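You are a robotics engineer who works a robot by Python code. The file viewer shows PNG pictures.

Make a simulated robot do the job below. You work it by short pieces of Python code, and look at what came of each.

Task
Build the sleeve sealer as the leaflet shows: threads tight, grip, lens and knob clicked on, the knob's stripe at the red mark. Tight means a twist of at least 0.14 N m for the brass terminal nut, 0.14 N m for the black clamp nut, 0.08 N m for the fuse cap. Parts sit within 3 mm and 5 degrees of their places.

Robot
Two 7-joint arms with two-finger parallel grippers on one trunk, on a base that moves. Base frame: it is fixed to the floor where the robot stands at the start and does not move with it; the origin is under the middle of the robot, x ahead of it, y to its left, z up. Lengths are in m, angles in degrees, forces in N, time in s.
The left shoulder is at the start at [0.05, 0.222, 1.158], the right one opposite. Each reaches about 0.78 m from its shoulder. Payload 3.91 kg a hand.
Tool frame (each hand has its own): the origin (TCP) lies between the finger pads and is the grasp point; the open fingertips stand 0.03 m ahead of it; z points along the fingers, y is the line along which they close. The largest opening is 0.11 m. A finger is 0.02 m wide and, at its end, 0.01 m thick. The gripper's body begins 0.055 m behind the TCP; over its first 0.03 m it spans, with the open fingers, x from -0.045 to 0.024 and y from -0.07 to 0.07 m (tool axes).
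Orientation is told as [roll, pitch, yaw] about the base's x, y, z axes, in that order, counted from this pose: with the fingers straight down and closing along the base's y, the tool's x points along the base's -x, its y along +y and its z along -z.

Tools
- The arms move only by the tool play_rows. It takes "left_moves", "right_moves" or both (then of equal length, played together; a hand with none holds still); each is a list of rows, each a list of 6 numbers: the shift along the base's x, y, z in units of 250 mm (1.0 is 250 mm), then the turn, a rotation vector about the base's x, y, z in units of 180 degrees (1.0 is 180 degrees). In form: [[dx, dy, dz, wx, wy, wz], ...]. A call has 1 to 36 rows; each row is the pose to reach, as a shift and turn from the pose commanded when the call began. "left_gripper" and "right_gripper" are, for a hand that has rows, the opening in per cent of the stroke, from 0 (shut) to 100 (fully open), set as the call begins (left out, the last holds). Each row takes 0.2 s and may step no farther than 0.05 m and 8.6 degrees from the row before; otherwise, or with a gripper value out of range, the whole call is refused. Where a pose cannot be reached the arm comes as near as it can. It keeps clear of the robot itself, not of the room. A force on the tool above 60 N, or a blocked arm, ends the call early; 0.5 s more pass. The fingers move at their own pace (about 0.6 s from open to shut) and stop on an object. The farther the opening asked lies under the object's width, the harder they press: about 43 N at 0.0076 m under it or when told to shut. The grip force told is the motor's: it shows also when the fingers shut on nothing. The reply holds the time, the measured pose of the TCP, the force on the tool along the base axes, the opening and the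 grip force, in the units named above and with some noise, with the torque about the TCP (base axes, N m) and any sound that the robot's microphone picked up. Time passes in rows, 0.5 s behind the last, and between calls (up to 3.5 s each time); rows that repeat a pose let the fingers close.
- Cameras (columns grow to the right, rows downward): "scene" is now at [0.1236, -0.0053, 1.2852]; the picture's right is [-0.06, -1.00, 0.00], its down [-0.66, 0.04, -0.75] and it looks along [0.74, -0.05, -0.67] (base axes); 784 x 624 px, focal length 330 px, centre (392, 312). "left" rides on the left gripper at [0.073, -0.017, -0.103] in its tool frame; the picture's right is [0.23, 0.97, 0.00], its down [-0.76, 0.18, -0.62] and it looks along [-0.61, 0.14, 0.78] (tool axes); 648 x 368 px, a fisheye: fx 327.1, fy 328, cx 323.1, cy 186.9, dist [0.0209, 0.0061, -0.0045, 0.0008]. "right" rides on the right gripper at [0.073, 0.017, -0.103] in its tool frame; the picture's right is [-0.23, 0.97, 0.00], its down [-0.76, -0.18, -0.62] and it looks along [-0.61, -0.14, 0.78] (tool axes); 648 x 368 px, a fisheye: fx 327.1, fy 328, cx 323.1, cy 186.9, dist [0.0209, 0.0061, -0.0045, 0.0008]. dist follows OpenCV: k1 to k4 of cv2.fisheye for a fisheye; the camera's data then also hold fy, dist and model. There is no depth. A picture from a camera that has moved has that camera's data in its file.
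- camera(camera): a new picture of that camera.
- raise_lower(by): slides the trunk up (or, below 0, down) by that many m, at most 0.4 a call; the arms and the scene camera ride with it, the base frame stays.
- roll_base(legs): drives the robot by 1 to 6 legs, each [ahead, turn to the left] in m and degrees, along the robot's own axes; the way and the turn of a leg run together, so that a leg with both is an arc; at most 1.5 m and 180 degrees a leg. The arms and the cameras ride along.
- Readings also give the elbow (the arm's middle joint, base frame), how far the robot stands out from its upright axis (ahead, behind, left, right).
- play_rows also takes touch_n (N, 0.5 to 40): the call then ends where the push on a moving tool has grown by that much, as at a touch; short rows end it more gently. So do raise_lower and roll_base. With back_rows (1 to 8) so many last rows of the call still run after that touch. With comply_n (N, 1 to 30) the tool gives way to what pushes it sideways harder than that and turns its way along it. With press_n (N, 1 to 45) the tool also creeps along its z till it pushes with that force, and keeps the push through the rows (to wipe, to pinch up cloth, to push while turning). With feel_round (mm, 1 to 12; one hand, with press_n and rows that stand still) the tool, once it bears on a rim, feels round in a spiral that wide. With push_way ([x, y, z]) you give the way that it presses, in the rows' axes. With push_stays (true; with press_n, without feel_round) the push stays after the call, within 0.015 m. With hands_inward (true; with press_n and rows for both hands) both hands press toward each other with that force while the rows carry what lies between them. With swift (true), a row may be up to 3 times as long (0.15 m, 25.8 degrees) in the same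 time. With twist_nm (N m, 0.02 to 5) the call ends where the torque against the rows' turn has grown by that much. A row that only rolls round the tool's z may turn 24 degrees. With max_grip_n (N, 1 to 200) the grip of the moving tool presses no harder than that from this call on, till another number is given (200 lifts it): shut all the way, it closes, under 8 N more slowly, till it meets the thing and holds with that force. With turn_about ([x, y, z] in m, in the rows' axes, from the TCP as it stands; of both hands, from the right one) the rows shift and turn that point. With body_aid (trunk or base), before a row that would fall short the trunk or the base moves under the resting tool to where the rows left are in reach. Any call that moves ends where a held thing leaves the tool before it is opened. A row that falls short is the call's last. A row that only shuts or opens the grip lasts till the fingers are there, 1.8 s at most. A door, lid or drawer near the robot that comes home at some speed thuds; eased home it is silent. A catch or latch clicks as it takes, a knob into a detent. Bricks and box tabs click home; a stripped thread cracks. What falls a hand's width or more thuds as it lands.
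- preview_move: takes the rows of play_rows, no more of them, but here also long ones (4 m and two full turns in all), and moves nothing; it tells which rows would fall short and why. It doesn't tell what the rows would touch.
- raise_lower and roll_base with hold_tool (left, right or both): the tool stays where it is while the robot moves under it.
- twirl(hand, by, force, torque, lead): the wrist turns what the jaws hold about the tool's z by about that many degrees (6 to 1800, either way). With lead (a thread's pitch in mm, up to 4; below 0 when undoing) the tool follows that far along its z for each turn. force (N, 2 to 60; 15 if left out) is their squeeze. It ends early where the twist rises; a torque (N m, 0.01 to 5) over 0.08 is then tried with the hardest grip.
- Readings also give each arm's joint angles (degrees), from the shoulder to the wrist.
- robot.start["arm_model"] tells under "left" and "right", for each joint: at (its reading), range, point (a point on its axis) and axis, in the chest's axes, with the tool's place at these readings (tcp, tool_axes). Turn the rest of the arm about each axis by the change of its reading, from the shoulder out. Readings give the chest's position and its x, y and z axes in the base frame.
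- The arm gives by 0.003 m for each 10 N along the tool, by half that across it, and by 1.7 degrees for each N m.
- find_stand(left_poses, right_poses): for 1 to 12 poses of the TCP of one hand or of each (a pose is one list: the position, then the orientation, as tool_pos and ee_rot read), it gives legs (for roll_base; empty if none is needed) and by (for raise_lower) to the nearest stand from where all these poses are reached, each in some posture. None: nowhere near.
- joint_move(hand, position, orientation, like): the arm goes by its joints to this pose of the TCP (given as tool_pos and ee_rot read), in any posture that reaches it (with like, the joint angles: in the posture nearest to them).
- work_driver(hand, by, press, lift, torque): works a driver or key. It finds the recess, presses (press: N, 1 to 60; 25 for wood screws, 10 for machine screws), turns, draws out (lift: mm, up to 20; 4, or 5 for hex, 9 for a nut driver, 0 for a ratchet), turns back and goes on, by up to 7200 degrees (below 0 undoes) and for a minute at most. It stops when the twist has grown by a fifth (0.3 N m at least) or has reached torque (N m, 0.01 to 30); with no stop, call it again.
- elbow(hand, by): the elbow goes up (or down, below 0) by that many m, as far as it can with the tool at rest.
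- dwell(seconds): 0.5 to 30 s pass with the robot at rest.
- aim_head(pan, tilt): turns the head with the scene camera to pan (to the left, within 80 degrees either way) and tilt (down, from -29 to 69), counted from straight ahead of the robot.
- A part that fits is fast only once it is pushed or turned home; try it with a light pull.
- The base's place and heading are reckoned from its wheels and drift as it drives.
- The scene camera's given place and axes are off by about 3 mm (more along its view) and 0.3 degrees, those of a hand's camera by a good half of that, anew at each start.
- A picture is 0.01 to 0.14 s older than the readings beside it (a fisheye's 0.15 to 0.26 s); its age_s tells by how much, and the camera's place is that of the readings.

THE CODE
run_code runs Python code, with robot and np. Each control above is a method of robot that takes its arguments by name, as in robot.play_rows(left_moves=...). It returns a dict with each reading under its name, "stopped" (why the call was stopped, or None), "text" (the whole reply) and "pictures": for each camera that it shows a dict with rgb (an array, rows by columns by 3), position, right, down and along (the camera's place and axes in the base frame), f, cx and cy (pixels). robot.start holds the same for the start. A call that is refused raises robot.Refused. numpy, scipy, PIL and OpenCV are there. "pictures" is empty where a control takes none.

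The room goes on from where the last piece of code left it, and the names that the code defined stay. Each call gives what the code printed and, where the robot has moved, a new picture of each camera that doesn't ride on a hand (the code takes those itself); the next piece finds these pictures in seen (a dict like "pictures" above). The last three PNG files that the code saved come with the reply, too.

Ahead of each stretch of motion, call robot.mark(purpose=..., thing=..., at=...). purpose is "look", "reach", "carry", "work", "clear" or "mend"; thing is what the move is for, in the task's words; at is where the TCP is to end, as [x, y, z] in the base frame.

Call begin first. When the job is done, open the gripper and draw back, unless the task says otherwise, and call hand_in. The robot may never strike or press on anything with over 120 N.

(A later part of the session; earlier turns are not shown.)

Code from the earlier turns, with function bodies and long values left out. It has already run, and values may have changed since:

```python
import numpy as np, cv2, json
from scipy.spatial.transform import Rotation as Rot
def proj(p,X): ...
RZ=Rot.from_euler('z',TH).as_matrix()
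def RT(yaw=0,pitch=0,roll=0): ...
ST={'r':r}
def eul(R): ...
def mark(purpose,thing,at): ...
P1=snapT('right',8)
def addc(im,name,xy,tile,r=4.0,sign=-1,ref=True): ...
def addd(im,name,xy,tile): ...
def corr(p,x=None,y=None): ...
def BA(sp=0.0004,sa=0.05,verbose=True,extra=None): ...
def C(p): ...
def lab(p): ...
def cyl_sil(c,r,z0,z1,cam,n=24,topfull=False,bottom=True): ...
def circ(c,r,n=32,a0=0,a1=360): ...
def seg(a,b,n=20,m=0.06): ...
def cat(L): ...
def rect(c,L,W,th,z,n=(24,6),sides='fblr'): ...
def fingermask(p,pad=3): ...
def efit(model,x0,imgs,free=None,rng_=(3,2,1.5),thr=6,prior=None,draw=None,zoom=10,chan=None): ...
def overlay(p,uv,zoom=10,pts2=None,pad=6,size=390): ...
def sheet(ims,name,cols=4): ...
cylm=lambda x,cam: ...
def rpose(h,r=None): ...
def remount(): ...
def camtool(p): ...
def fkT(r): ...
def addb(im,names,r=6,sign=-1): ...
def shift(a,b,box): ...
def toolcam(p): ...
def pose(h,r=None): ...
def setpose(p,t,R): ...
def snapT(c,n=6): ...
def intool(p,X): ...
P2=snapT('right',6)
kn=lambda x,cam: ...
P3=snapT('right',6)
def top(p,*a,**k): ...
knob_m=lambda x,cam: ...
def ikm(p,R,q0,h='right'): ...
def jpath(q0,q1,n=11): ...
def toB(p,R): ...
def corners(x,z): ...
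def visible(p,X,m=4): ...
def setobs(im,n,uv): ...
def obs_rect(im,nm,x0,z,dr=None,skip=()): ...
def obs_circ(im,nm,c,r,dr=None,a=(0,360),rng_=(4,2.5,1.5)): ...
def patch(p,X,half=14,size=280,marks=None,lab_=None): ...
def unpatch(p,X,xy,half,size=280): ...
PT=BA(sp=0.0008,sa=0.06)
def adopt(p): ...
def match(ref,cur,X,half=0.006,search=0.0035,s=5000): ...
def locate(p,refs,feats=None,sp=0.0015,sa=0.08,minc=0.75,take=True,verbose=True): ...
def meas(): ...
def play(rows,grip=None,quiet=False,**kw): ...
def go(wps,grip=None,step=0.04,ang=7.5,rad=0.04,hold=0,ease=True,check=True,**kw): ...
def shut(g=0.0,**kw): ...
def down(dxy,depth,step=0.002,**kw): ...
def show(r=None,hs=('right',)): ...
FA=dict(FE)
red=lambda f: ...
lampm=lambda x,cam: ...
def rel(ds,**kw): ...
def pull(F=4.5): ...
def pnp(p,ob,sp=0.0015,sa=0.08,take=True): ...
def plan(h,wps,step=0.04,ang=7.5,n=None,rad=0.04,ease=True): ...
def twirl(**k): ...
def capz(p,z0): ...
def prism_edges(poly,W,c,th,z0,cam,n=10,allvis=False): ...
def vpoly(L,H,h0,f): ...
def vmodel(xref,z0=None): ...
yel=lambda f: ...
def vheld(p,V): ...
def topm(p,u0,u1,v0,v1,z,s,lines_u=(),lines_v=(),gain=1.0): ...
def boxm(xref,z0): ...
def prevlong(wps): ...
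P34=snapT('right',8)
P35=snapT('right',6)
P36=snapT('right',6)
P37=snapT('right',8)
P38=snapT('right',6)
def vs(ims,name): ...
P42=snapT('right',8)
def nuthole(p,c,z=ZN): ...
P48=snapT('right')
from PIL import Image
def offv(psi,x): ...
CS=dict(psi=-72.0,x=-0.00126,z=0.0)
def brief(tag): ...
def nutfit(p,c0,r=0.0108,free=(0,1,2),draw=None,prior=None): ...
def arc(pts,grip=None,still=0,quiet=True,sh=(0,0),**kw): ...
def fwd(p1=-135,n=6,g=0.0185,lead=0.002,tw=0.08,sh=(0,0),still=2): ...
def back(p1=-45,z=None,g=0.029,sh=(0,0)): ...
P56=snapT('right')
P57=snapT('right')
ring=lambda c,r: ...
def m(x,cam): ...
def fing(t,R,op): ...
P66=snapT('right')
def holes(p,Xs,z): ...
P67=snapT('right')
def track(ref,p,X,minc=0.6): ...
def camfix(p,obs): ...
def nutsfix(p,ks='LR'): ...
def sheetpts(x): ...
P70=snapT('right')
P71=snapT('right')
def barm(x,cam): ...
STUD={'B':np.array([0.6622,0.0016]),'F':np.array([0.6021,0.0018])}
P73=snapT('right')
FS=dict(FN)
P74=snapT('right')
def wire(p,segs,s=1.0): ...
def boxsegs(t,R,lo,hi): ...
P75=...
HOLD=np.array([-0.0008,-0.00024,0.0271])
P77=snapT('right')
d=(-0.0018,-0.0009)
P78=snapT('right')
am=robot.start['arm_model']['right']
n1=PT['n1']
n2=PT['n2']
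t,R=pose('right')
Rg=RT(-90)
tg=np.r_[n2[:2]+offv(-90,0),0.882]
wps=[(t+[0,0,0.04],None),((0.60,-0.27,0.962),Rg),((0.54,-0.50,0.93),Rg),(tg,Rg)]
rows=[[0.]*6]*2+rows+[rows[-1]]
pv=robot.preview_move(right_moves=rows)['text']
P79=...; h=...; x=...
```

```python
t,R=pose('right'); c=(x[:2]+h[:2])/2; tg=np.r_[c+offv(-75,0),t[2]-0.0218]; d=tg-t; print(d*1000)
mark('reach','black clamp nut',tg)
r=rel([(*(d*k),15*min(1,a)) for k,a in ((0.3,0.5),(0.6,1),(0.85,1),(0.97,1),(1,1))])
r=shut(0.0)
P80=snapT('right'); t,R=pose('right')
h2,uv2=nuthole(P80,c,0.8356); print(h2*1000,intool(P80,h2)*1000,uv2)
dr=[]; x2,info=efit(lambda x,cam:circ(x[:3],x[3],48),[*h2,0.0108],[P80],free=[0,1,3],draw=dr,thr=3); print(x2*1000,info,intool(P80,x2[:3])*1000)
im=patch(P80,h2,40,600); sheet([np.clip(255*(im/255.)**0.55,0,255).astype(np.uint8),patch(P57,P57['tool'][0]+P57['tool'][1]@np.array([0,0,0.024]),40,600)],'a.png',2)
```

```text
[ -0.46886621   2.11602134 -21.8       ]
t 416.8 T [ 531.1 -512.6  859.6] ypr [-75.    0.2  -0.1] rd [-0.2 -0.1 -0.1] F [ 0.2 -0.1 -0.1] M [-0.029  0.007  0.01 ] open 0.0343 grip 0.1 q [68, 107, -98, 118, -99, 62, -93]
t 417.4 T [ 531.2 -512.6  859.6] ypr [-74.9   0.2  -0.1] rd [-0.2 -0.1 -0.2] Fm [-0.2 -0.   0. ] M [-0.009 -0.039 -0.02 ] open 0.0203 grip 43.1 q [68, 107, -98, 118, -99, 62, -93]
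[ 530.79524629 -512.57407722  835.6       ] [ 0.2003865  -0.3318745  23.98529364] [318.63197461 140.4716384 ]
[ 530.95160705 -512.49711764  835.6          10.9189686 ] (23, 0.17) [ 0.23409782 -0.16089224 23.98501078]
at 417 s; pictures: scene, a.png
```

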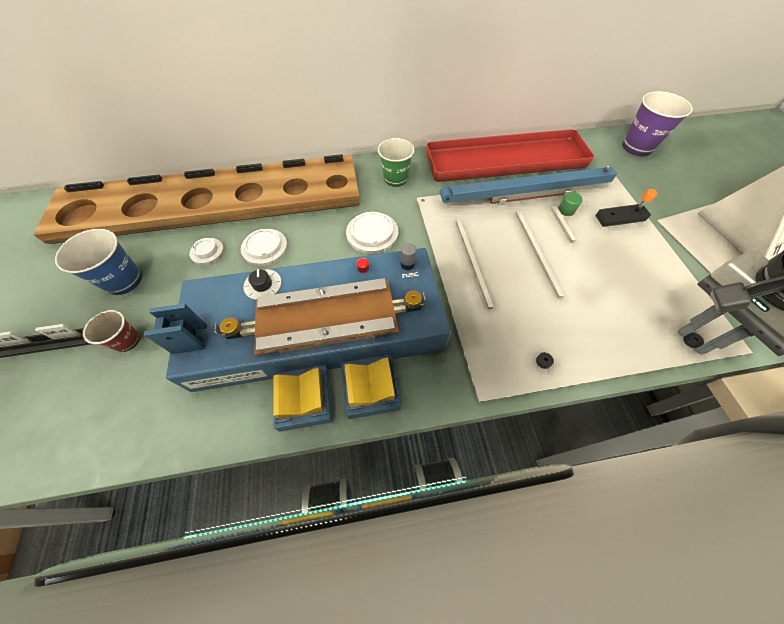

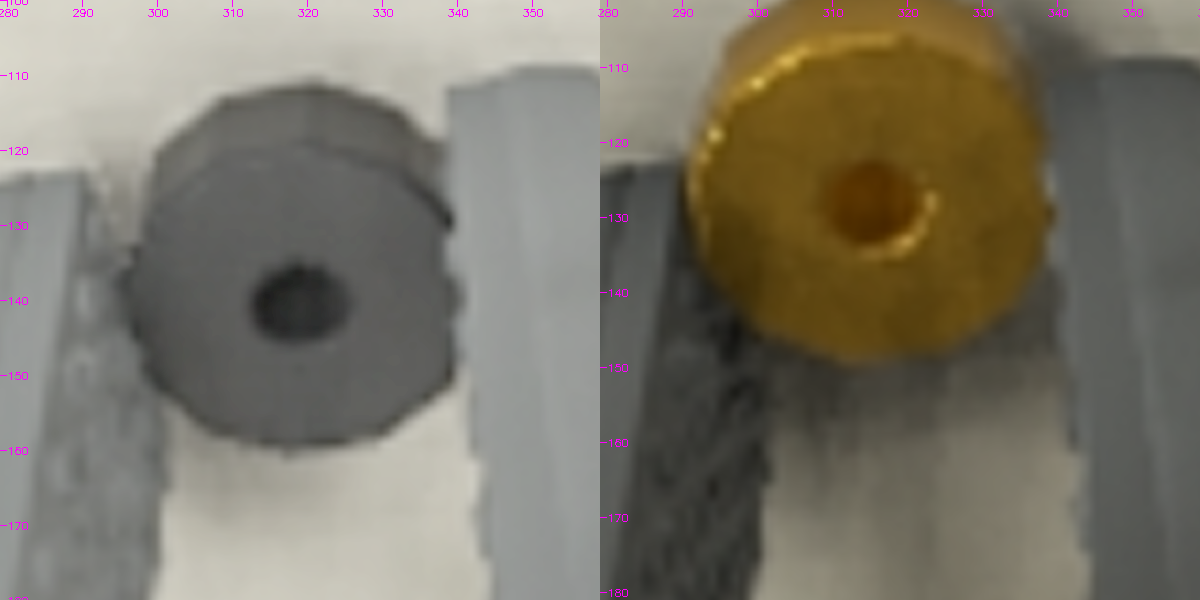

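```python
NH=np.array([0.0002,-0.00026,0.024]); HOLD=NH+[0,0,0.0107]
Rp=RT(-90); t,R=pose('right'); tg=np.r_[STUD['B'],0.914]-Rp@HOLD+[0,-0.001,0]
mark('carry','black clamp nut',tg)
wps=[((t[0]+0.003,t[1]+0.005,0.91),None),((0.62,-0.30,0.972),Rp),((tg[0],tg[1],0.972),Rp),(tg,Rp)]
r=go(wps,rad=0.04,hold=1)
P81=snapT('right'); S36=snapT('scene'); L13=snapT('left')
FS.pop('pinFl',None); FS.pop('pinFr',None); FS.pop('rack',None)
FS.update(hFl=(0.6021,0.0468,0.8985),hBl=(0.6622,0.0468,0.8985))
locate(P81,[P42,P70,P73,P74,P77,P78],FS,minc=0.55)
t,R=pose('right'); X=t+R@HOLD; print(X*1000,eul(R))
h2,uv=nuthole(P81,(t+R@NH)[:2],(t+R@NH)[2]); print(uv,uv2)
sf=np.r_[STUD['F'],0.909]; sb=np.r_[STUD['B'],0.909]
vs([cv2.resize(P81['rgb'],None,fx=1.7,fy=1.7),np.hstack([patch(P81,sf-[0,0,0.005],18,360,marks=[sf,sf-[0,0,0.0105]]),patch(P81,sb,30,360,marks=[sb,sb-[0,0,0.0105],X]),patch(L13,sb,16,360,marks=np.vstack([[sb,sb-[0,0,0.0105]],ring(t+R@NH,0.0108)]))])],'a.png')
```

```text
t 421.3 T [663.2  -0.6 949.8] ypr [-90.    0.    0.1] rd [-0.3  0.1  0.7] F [ 0.3  0.2 -1. ] M [-0.012 -0.008 -0.03 ] open 0.0203 grip 43.2 q [81, 10, -85, 100, -98, 95, -1]
locate: shift [3.   1.33 1.54] sd [0.33 0.3  0.29] res {'lidhole': 0.2, 'vb1': 0.0, 'vb2': 0.2, 'vb3': 0.1, 'hFl': 0.5, 'hBl': 0.3}
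[665.77386293   0.90922171 916.62405224] [-89.97597812   0.03316408   0.0102963 ]
[318.17123647 140.32317433] [318.63197461 140.4716384 ]
at 421 s; pictures: scene, a.png
```

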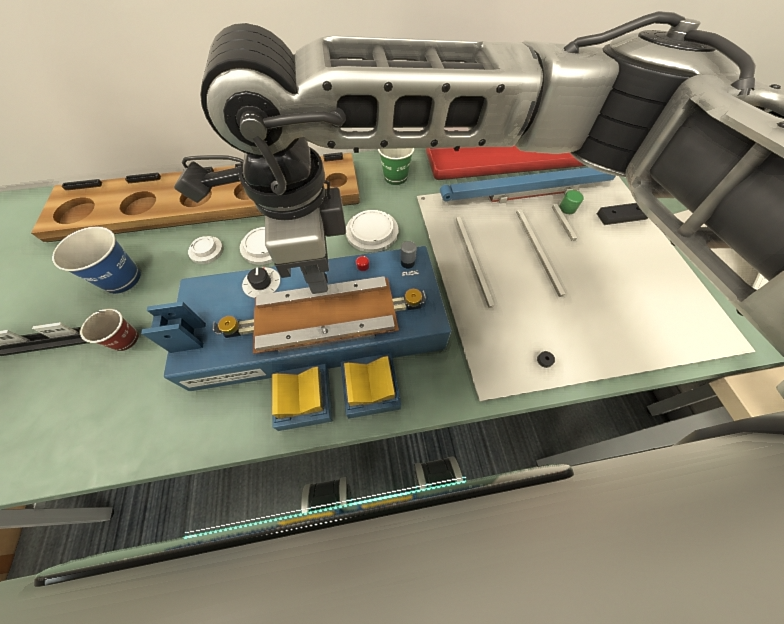

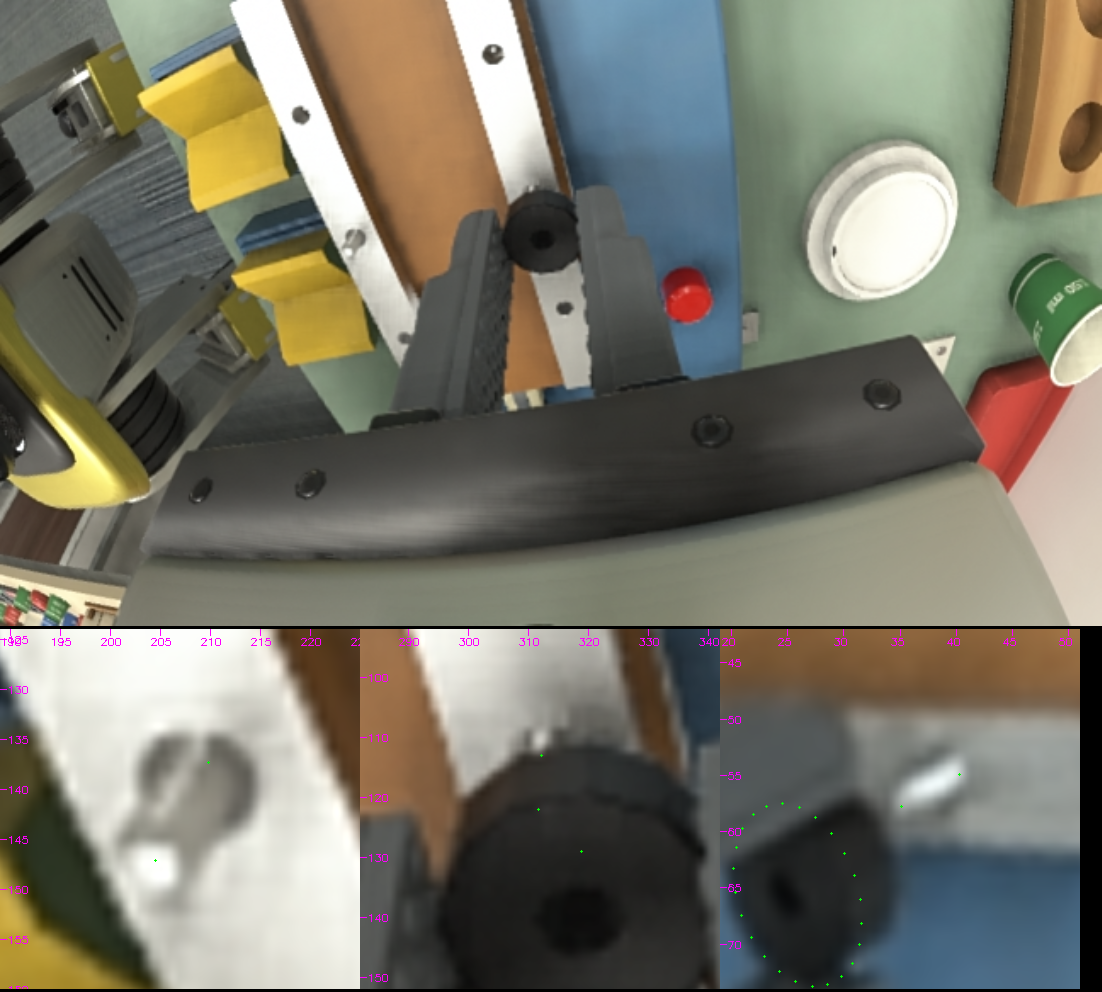

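```python
mark('carry','black clamp nut',(0.6625,0.0014,0.9457))
r=rel([(-0.0025,0.0005,-0.002),(-0.0036,0.0007,-0.0048),(-0.0036,0.0007,-0.005),(-0.0036,0.0007,-0.005)])
P82=snapT('right'); locate(P82,[P42,P70,P73,P74,P77,P78,P81],FS,minc=0.55)
t,R=pose('right'); X=t+R@HOLD; print(X*1000,eul(R))
sheet([patch(P82,sf-[0,0,0.005],18,400,marks=[sf,sf-[0,0,0.0105]]),patch(P82,sb,30,400,marks=[sb,sb-[0,0,0.0105],X])],'a.png',2)
```

```text
t 422.2 T [662.3   1.2 946.2] ypr [-90.    0.1   0.2] rd [-1.9 -2.3 -0.8] F [ 0.3 -0.7  3.7] M [-0.046 -0.021  0.   ] open 0.0203 grip 42.8 q [80, 10, -85, 100, -99, 95, 0]
locate: shift [-0.71 -0.18 -0.23] sd [0.27 0.28 0.25] res {'lidhole': 0.1, 'vb1': 0.0, 'vb2': 0.6, 'vb3': 0.1, 'hFl': 0.2, 'hBl': 0.2}
[661.27959384   1.21719174 911.27744155] [-90.00697641   0.02859705   0.12543888]
at 422 s; pictures: scene, a.png
```

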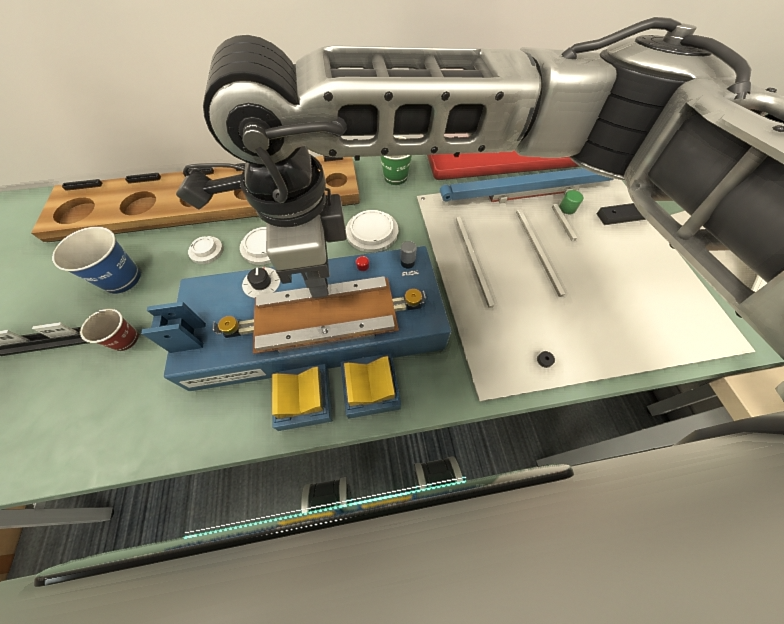

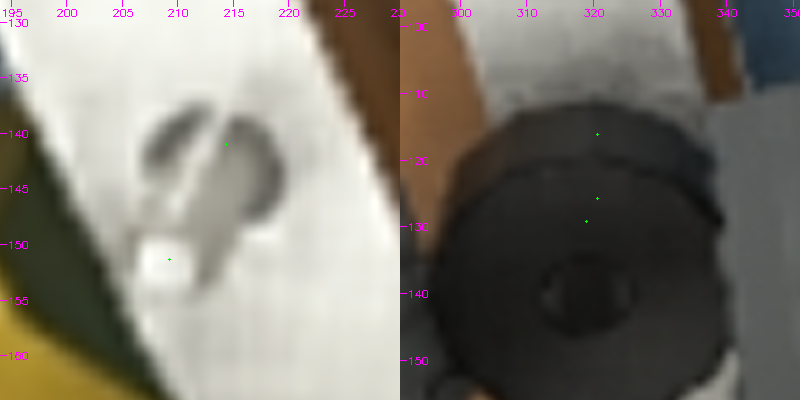

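```python
keep=pose('right'); r=robot.dwell(seconds=0.5); ST['r']=r; ST['ref']=(r['t'],keep); show()
P83=snapT('right'); locate(P83,[P42,P70,P73,P74,P77,P78,P81],FS,minc=0.55); L14=snapT('left',10); S37=snapT('scene')
t,R=pose('right'); X=t+R@HOLD; print(X*1000,eul(R))
mk=np.vstack([[sb,sb-[0,0,0.0105]],ring(t+R@NH,0.0108),[t+R@NH]])
g=lambda im: np.clip(255*(im/255.)**0.6,0,255).astype(np.uint8)
sheet([g(patch(L14,sb,16,500,marks=mk)),g(patch(L13,sb,16,500,marks=mk[:2])),g(patch(P83,sb+[0,0,0.01],32,500,marks=mk))],'a.png',3)
```

```text
t 422.7 T [661.5   1.  946. ] ypr [-90.    0.    0.1] rd [-1.2 -2.2 -0.6] Fm [ 1.3 -0.5  3.3] M [-0.001 -0.051 -0.01 ] open 0.0203 grip 42.6 q [80, 10, -85, 100, -99, 95, 0]
locate: shift [-0.18  0.05 -0.11] sd [0.24 0.27 0.24] res {'lidhole': 0.1, 'vb1': 0.1, 'vb2': 0.3, 'vb3': 0.1, 'hFl': 0.2, 'hBl': 0.1}
[661.15352884   1.28277032 911.15171163] [-89.99596671   0.02111103   0.14130938]
at 423 s; pictures: scene, a.png
```

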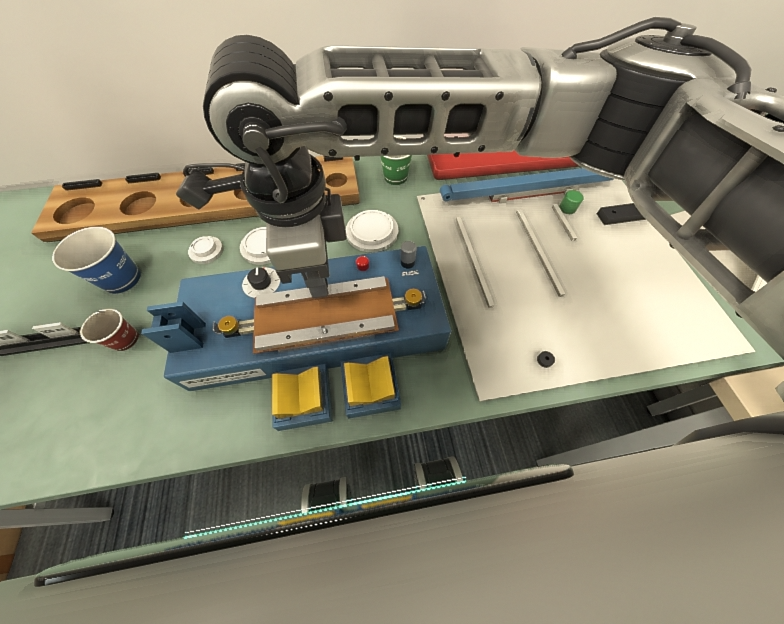

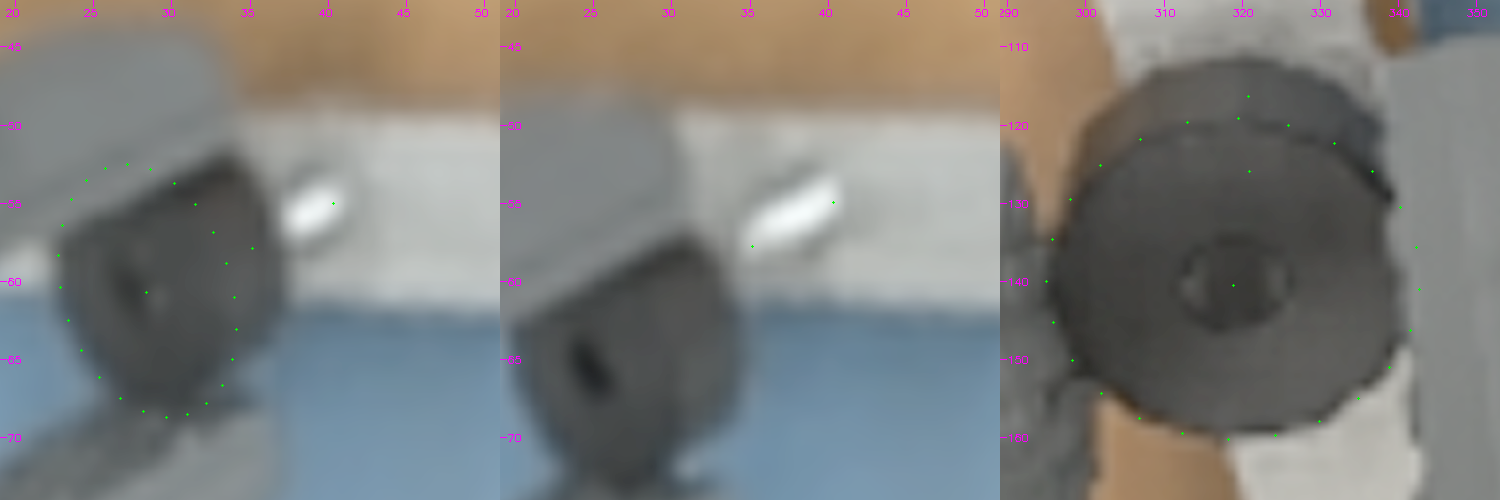

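```python
d=(0.001,0.0006)
r=rel([(d[0]*0.5,d[1]*0.5,0.0003),(*d,0.0003),(*d,0.0)]+[(*d,-z/1000) for z in (1,2,3,4,5,6,7,8)],touch_n=3)
P84=snapT('right'); locate(P84,[P42,P70,P73,P74,P77,P78,P81,P83],FS,minc=0.55)
t,R=pose('right'); X=t+R@HOLD; print(X*1000,eul(R))
L15=snapT('left',10); mk=np.vstack([[sb,sb-[0,0,0.0105]],ring(t+R@NH,0.0108),[t+R@NH]])
sheet([g(patch(L15,sb,16,500,marks=mk)),g(patch(P84,sb+[0,0,0.005],32,500,marks=mk))],'a.png',2)
```

```text
t 424.2 T [660.6   1.9 945.1] ypr [-90.    0.1   0.2] rd [-0.5 -0.3  0. ] F [0.7 0.2 0.8] M [ 0.015 -0.024  0.02 ] open 0.0203 grip 43.4 q [80, 9, -85, 100, -99, 95, 0]
STOPPED: stopped in row 5 (right hand): the force on the tool changed by as much as was asked; the commanded pose now lies on the row's line, as far along as the tool got
  > stopped in row 5 (right hand): the force on the tool changed by as much as was asked; the commanded pose now lies on the row's line, as far along as the tool got
locate: shift [1.3  0.19 0.42] sd [0.26 0.27 0.25] res {'lidhole': 0.2, 'vb1': 0.1, 'vb2': 0.0, 'vb3': 0.2, 'hFl': 0.2, 'hBl': 0.1}
[661.66185901   2.30829095 910.80041665] [-89.92823228   0.08612975   0.11121331]
at 424 s; pictures: scene, a.png
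```

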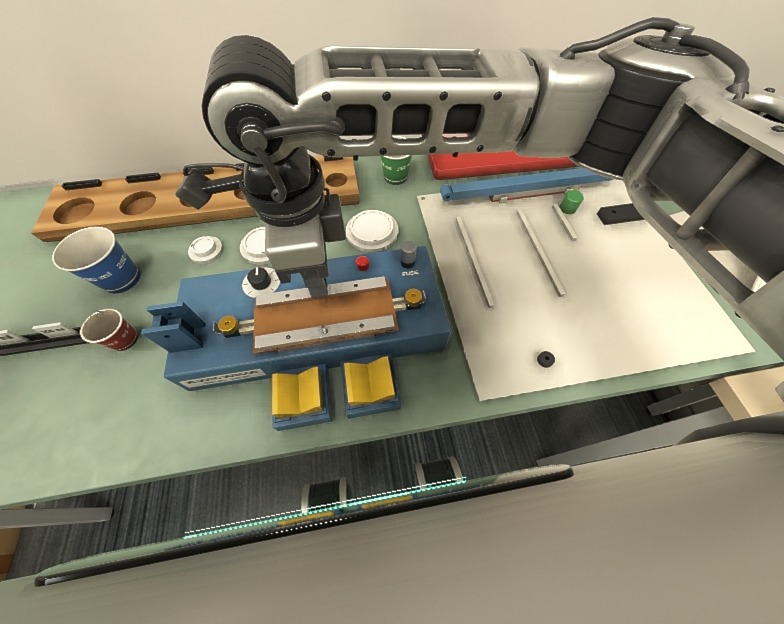

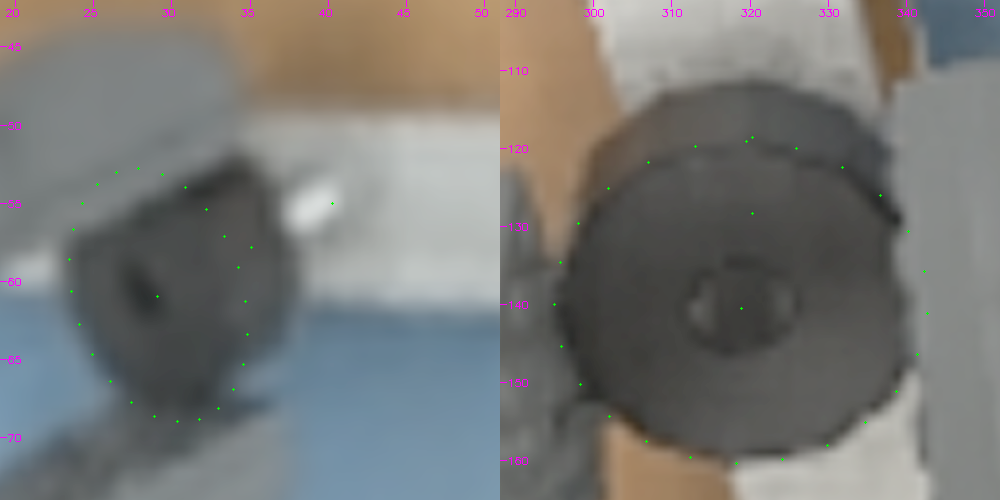

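```python
mark('carry','black clamp nut',(0.6625,0.0016,0.938))
r=play([[0.]*6]*3,press_n=5,feel_round=2)
P85=snapT('right'); locate(P85,[P42,P70,P73,P74,P77,P78,P81,P83],FS,minc=0.55)
t,R=pose('right'); X=t+R@HOLD; print(X*1000,eul(R))
L16=snapT('left',10); mk=np.vstack([[sb,sb-[0,0,0.0105]],ring(t+R@NH,0.0108),[t+R@NH]])
sheet([g(patch(L16,sb,16,500,marks=mk)),g(patch(P85,sb+[0,0,0.005],32,500,marks=mk))],'a.png',2)
```

```text
t 427.1 T [662.3   1.1 939.1] ypr [-90.1   0.5   0.2] rd [-0.2 -0.4  0.6] Fm [ 1.8 -0.7  3.3] M [ 0.063 -0.086 -0.01 ] open 0.0203 grip 43.2 q [80, 9, -86, 99, -100, 95, -1]
STOPPED: stopped in row 3 (right hand): it sank and bears again, or is held from two sides; the commanded pose is now the measured one
  > the right tool went since the first touch: [0.0011, 0.0002, -0.0066]
  > stopped in row 3 (right hand): it sank and bears again, or is held from two sides; the commanded pose is now the measured one
locate: shift [ 0.48  1.04 -0.24] sd [0.25 0.29 0.25] res {'lidhole': 0.3, 'vb1': 0.2, 'vb2': 0.6, 'vb3': 0.3, 'hFl': 0.1, 'hBl': 0.1}
[662.54128837   2.12688692 904.09290112] [-90.00983412   0.47961998   0.09833362]
at 427 s; pictures: scene, a.png
```

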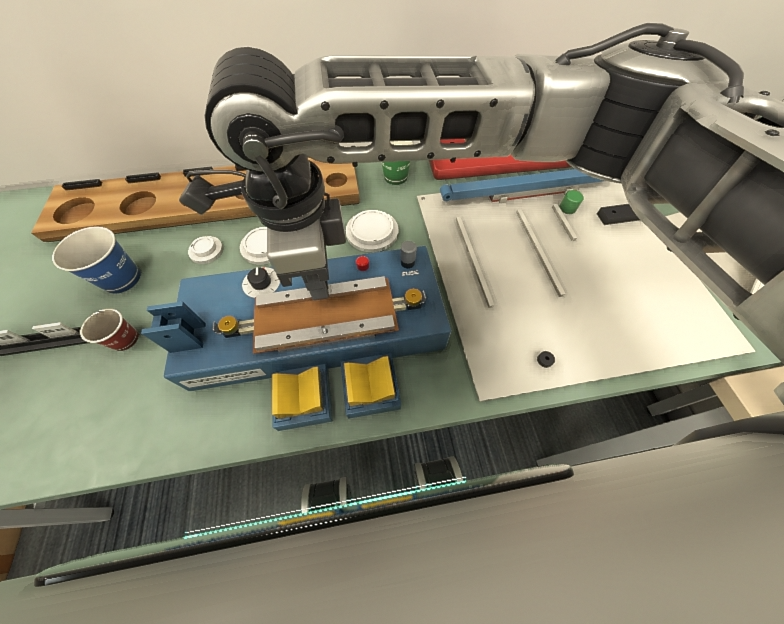

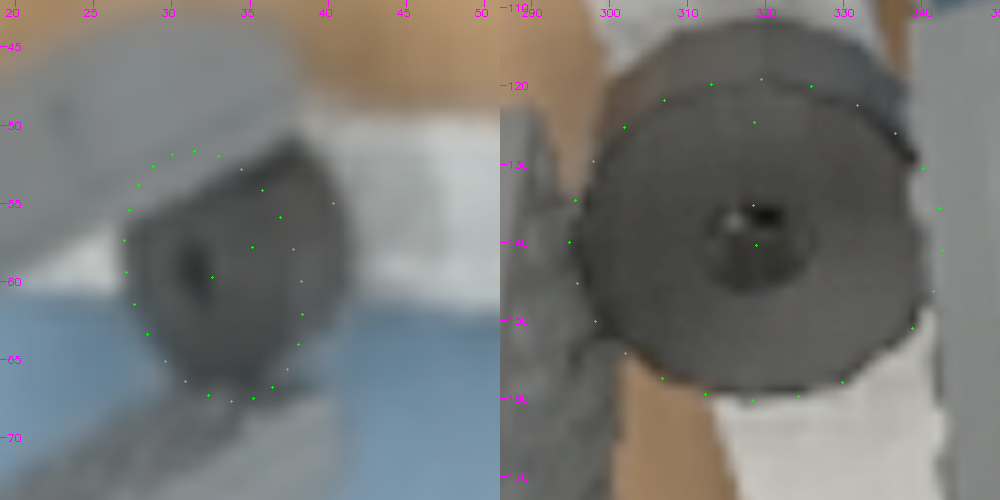

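```python
def arc(pts,grip=None,still=0,quiet=True,sh=(0,0),tilt=None,dry=False,**kw):
    "pts: list of (psi,x,z) about the nut's axis; sh: shift of the axis; tilt: rotation vector (table) that levels the hand"
    o0=offv(CS['psi'],CS['x'])-np.array(sh); rows=[[*(RZ@np.array([sh[0],sh[1],0])/0.25),0,0,0]]*still
    Rt=Rot.from_rotvec(tilt if tilt is not None else np.zeros(3)); prev_=np.zeros(3)
    for ps,x,z in pts:
        d=offv(ps,x)-o0; a=np.radians(ps-CS['psi']); rv=(Rot.from_rotvec([0,0,a])*Rt).as_rotvec()
        if abs(a)>np.pi*0.9:
            n=np.linalg.norm(rv)
            if rv[2]*a<0: rv=rv*(n-2*np.pi)/n
        rows.append([*(RZ@np.array([d[0],d[1],z-CS['z']])/0.25),*(RZ@rv/np.pi)])
    rows=[[float(v) for v in w] for w in rows]
    if dry: return robot.preview_move(right_moves=rows)['text']
    r=play(rows,grip,quiet=quiet,**kw)
    if r['stopped']:
        ps=eul(meas()[1])[0]; a=np.array([(CS['psi'],CS['x'],CS['z'])]+list(pts))
        while ps-a[:,0].mean()>180: ps-=360
        while ps-a[:,0].mean()<-180: ps+=360
        o=np.argsort(a[:,0]); CS.update(psi=ps,x=float(np.interp(ps,a[o,0],a[o,1])),z=float(np.interp(ps,a[o,0],a[o,2])))
    else: CS.update(psi=pts[-1][0],x=pts[-1][1],z=pts[-1][2])
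    return r
def level():
    z=pose('right')[1][:,2]; return np.cross(z,[0,0,-1.0])
CS.update(psi=-90.0,x=-0.0003,z=0.0)
print(level(),arc([(-90+150*k/7,-0.0003,0) for k in range(1,8)],dry=True))
mark('work','black clamp nut',(0.6622,0.0016,0.9345))
r=arc([(-90-150*k/10,-0.0003,-0.0004*k/10) for k in range(1,11)],tilt=level(),twist_nm=0.1,swift=True); brief('turn'); print(eul(pose('right')[1]),ST['r']['right_joint angles'])
print(arc([(-240+300*k/13,-0.0003,0) for k in range(1,14)],dry=True))
P86=snapT('right'); Image.fromarray(g(patch(P86,sb,45,600))).save('a.png')
```

```text
[0.00837113 0.00171481 0.        ] every row is in reach
turn t 429.5 T [662.4   1.5 938.4] yaw 119.9 F [-0.2  0.8 -0.3] Mz -0.010 open 0.0203 grip 42.7  []
[119.95875256   0.10692668   0.11644436] [74.0, 8.8, -79.7, 99.4, -104.2, 99.9, 147.9]
every row is in reach
at 429 s; pictures: scene, a.png
```

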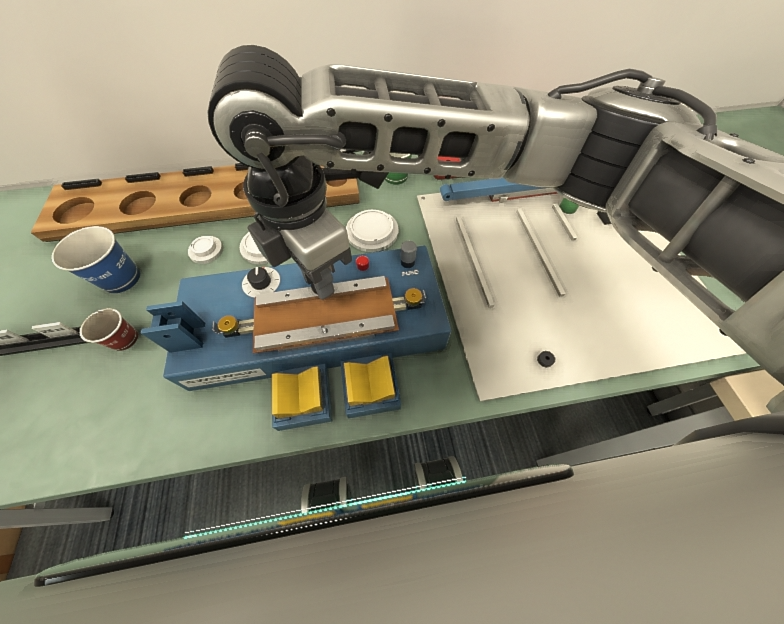

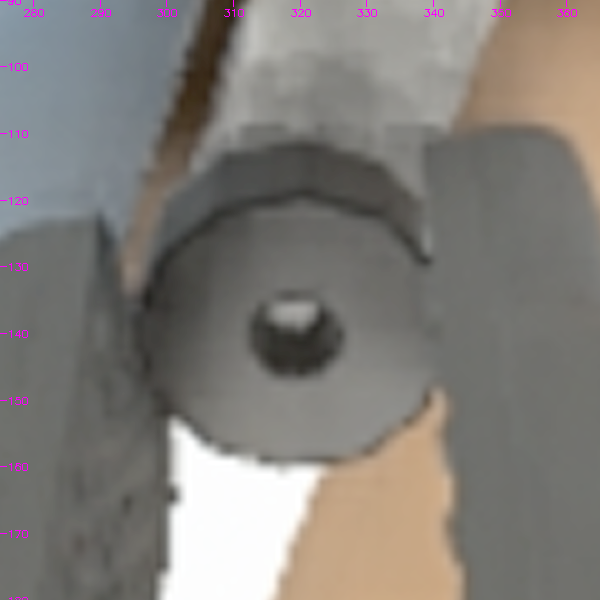

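```python
back(p1=60,z=CS['z']-0.0012); print(ST['r']['right_joint angles'])
PS=[snapT('right',3)]
r=fwd(p1=-240,n=13,lead=0.001)
PS.append(snapT('right',3))
if not r['stopped']:
    back(p1=60); PS.append(snapT('right',3)); r=fwd(p1=-240,n=13,lead=0.001); PS.append(snapT('right',3))
sheet([g(patch(p,sb,45,380)) for p in PS],'a.png',4); print(CS)
```

```text
back t 433.2 T [662.1   1.7 937.1] yaw 60.2 F [-0.4  0.3  0. ] Mz -0.020 open 0.0291 grip 0.0  []
[86.2, 9.6, -92.6, 99.6, -94.2, 87.4, -150.1]
fwd t 436.8 T [662.3   1.5 936.3] yaw 119.9 F [0.5 0.5 2.1] Mz -0.010 open 0.0212 grip 11.7  []
back t 440.7 T [662.    1.8 936.3] yaw 60.3 F [-1.  -0.4  0.3] Mz -0.020 open 0.0291 grip 0.0  []
fwd t 444.3 T [662.3   1.5 935.4] yaw 119.9 F [0.3 0.7 1.1] Mz 0.000 open 0.0209 grip 12.4  []
{'psi': -240.0, 'x': -0.0003, 'z': -0.003266666666666667}
at 444 s; pictures: scene, a.png
```

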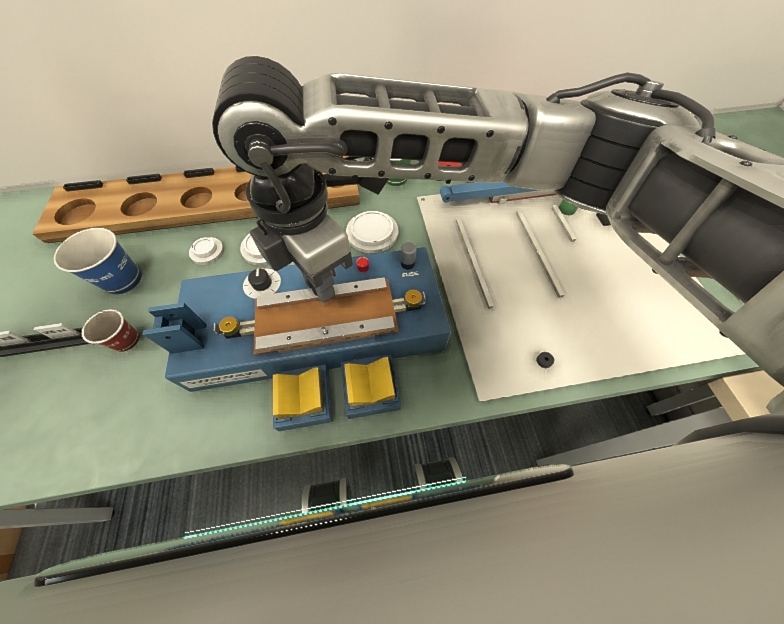

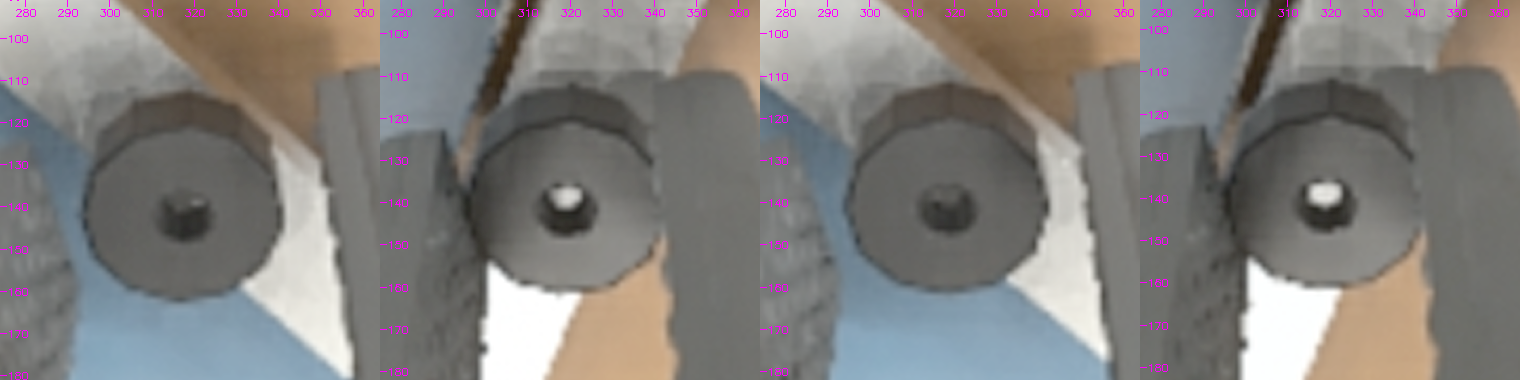

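```python
PS=[]
for p1,e in ((60,-240),(60,-240),(0,-240)):
    back(p1=p1); r=fwd(p1=e,n=int((p1-e)/15),lead=0.001); PS.append(snapT('right',3))
    if r['stopped']: break
sheet([g(patch(p,sb,45,380)) for p in PS],'a.png',4); print(CS)
```

```text
back t 448.2 T [662.    1.6 935.4] yaw 60.2 F [-0.9  0.   0.3] Mz 0.010 open 0.0288 grip 0.1  []
fwd t 453.3 T [662.2   1.3 934.5] yaw 119.7 F [ 2.3  0.6 -0.3] Mz 0.000 open 0.0208 grip 12.3  []
back t 457.4 T [661.8   1.5 934.5] yaw 60.1 F [-0.7 -0.1 -0.5] Mz -0.010 open 0.0287 grip 0.1  []
fwd t 462.5 T [662.1   1.2 933.6] yaw 119.8 F [-0.8 -0.4  0.5] Mz 0.040 open 0.021 grip 12.7  []
back t 465.9 T [662.    1.8 933.6] yaw -0.0 F [0.1 0.1 0.2] Mz 0.010 open 0.0287 grip 0.0  []
fwd t 468.4 T [662.8   1.  933.6] yaw -88.0 F [-0.2  0.4  1.5] Mz -0.020 open 0.0207 grip 12.6 STOP stopped in row 9 (right hand): the torque grew by the amount asked; the commanded pose is  []
{'psi': np.float64(-87.95490738279868), 'x': -0.0003, 'z': -0.0051776525205077745}
at 468 s; pictures: scene, a.png
```

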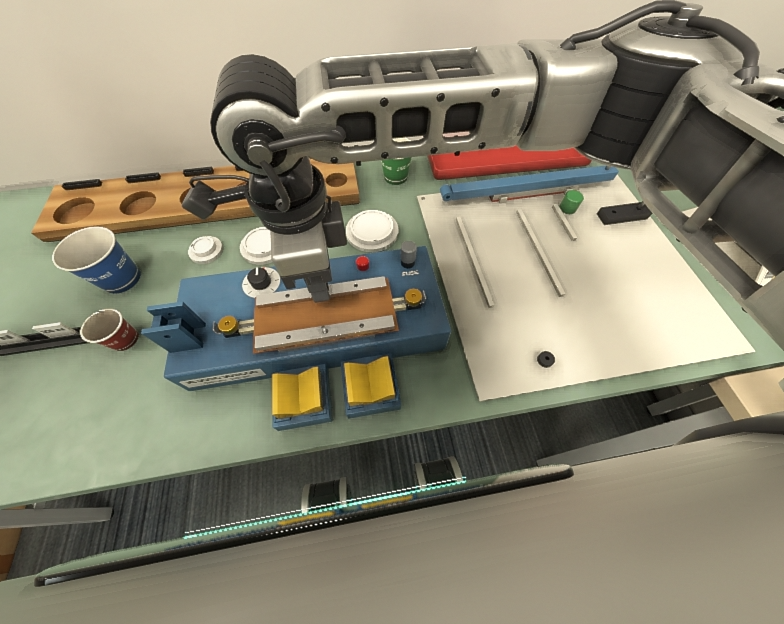

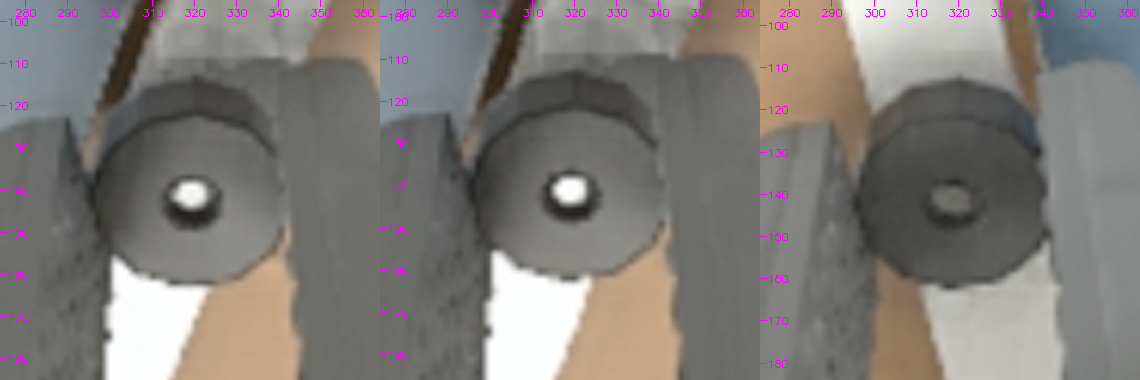

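```python
r=shut(0.0,quiet=True); brief('shut')
m0=r['right_wrist_torque'][2]; tw=0.2+(-m0 if m0<-0.04 else 0)
r=fwd(p1=CS['psi']-45,n=30,g=0.0,lead=0.001,tw=tw,still=0); print(tw,r['stopped'],CS)
P87=snapT('right'); sheet([g(patch(PS[-1],sb,45,500)),g(patch(P87,sb,45,500))],'a.png',2)
print(ST['r']['trunk travel left (down, up)'] if 'trunk travel left (down, up)' in ST['r'] else [l for l in ST['r']['text'].split('\n') if 'trunk' in l])
```

```text
shut t 469.2 T [662.8   1.  933.6] yaw -88.0 F [0.  0.2 0. ] Mz -0.020 open 0.0205 grip 41.9  []
fwd t 475.6 T [662.8   1.3 933.7] yaw -110.3 F [-0.4  0.5  0.4] Mz -0.140 open 0.0205 grip 41.6 STOP stopped in row 16 (right hand): the torque grew by the amount asked; the commanded pose is []
0.2 stopped in row 16 (right hand): the torque grew by the amount asked; the commanded pose is now the measured one {'psi': np.float64(-110.3327981712016), 'x': -0.0003, 'z': -0.005239813328253338}
[-0.404, 0.078]
at 476 s; pictures: scene, a.png
```

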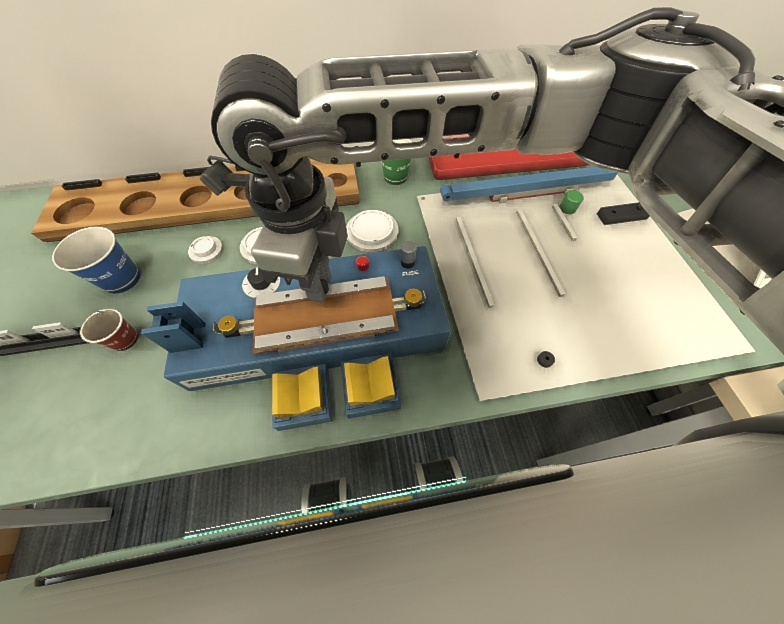

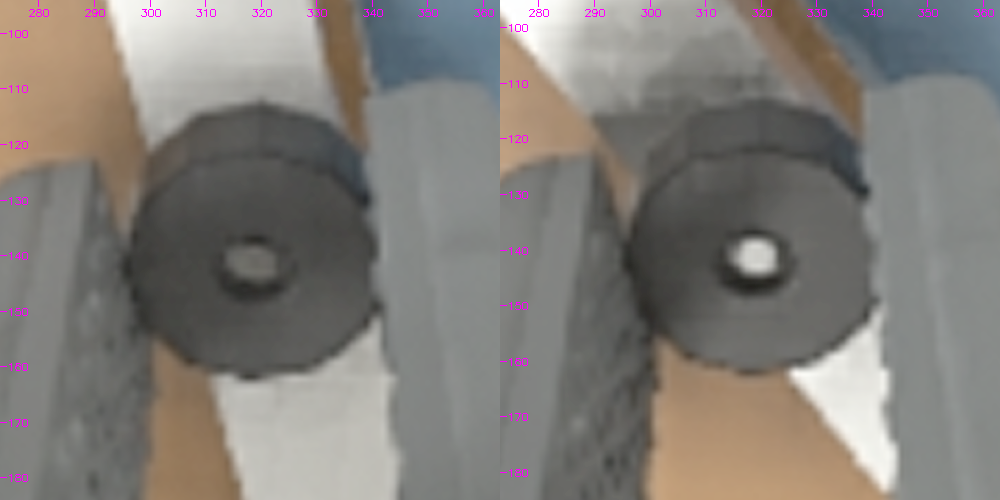

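```python
t,R=pose('right')
mark('clear','black clamp nut',t+[0,0,0.07])
r=shut(0.034,quiet=True)
r=robot.raise_lower(by=0.07); ST['r']=r; ST['ref']=None; show()
t,R=pose('right'); Rg=RT(-90); tg=np.r_[n1[:2]+offv(-90,0),0.876]
wps=[((0.64,-0.12,0.985),Rg),((0.575,-0.27,0.925),Rg),((tg[0]+0.004,tg[1],0.89),Rg),(tg,Rg)]
rows=plan('right',wps,0.04,7.5,None,0.03,True); print(robot.preview_move(right_moves=rows)['text'],len(rows))
prevlong(wps+[(tg-[0,0,0.018],Rg)])
```

```text
t 477.6 T [ 662.8    1.  1002.4] ypr [-110.     0.3   -0.3] rd [-0.4 -0.4  0.3] F [-0.5 -0.1  0.6] M [-0.001  0.041  0.   ] open 0.0344 grip 0.0 q [82, 10, -89, 99, -97, 91, 19]
every row is in reach 12
every row is in reach
    [ 85.  33. -82. 121. -91.  97.  -3.] 0.0001 [ 0.6  -0.4   1.14]
    [  76.   71.  -87.  140. -101.   87.  -20.] 0.008 [ 0.46 -0.53  1.13]
    [  70.   79.  -91.  140. -110.   81.  -22.] 0.0354 [ 0.42 -0.54  1.13]
    [  68.   78.  -93.  140. -113.   79.  -22.] 0.0329 [ 0.42 -0.54  1.13]
    [  65.   77.  -95.  140. -117.   77.  -21.] 0.0197 [ 0.42 -0.54  1.12]
at 478 s; pictures: scene
```

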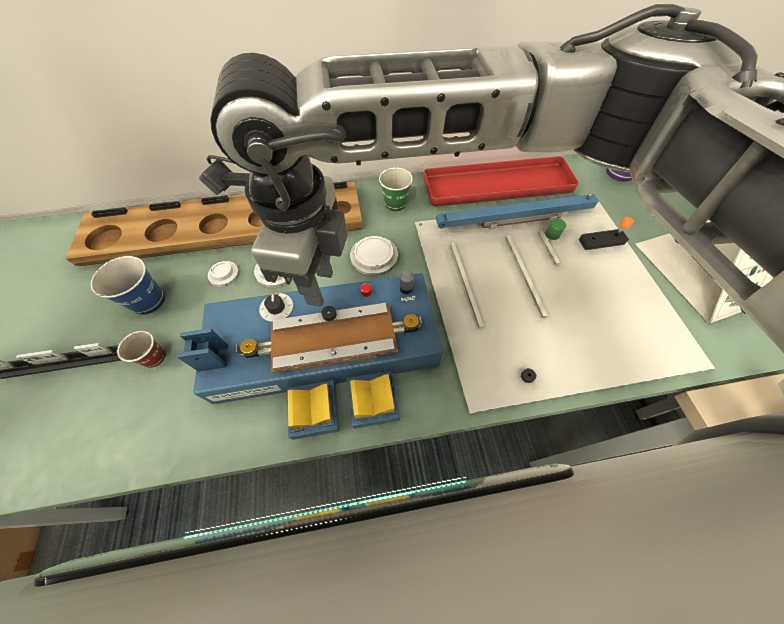

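```python
mark('reach','black clamp nut',tg)
r=go(wps,rad=0.03,hold=1)
P88=snapT('right'); locate(P88,[P2,P3,P66,P67,P37,P38,P42,P48,P79],FA,minc=0.6,take=False); P88.pop('dy',None)
dr=[]; h,uv=nuthole(P88,n1[:2],0.8356); print(h*1000,intool(P88,h)*1000)
x,info=efit(lambda x,cam:circ(x[:3],x[3],48),[*h,0.0108],[P88],free=[0,1,3],draw=dr); print(x*1000,info,intool(P88,x[:3])*1000)
vs([cv2.resize(P88['rgb'],None,fx=1.5,fy=1.5),np.hstack([topm(P88,h[0]-0.016,h[0]+0.016,h[1]-0.016,h[1]+0.016,0.8356,14000,gain=1.8)])],'a.png')
```

```text
t 480.4 T [ 539.6 -289.7  877.3] ypr [-90.   -0.1   0.1] rd [-0.4 -0.1  1.1] F [-0.4  0.4 -0.1] M [ 0.029 -0.007 -0.02 ] open 0.0344 grip 0.1 q [64, 73, -106, 136, -127, 69, -19]
locate: too few ['n1']
[ 539.91754269 -289.41045987  835.6       ] [ 0.22098439  0.26911175 41.73193832]
[ 540.10729792 -289.4331795   835.6          10.76383685] (44, 0.28) [ 0.19820628  0.45885991 41.73208998]
at 480 s; pictures: scene, a.png
```

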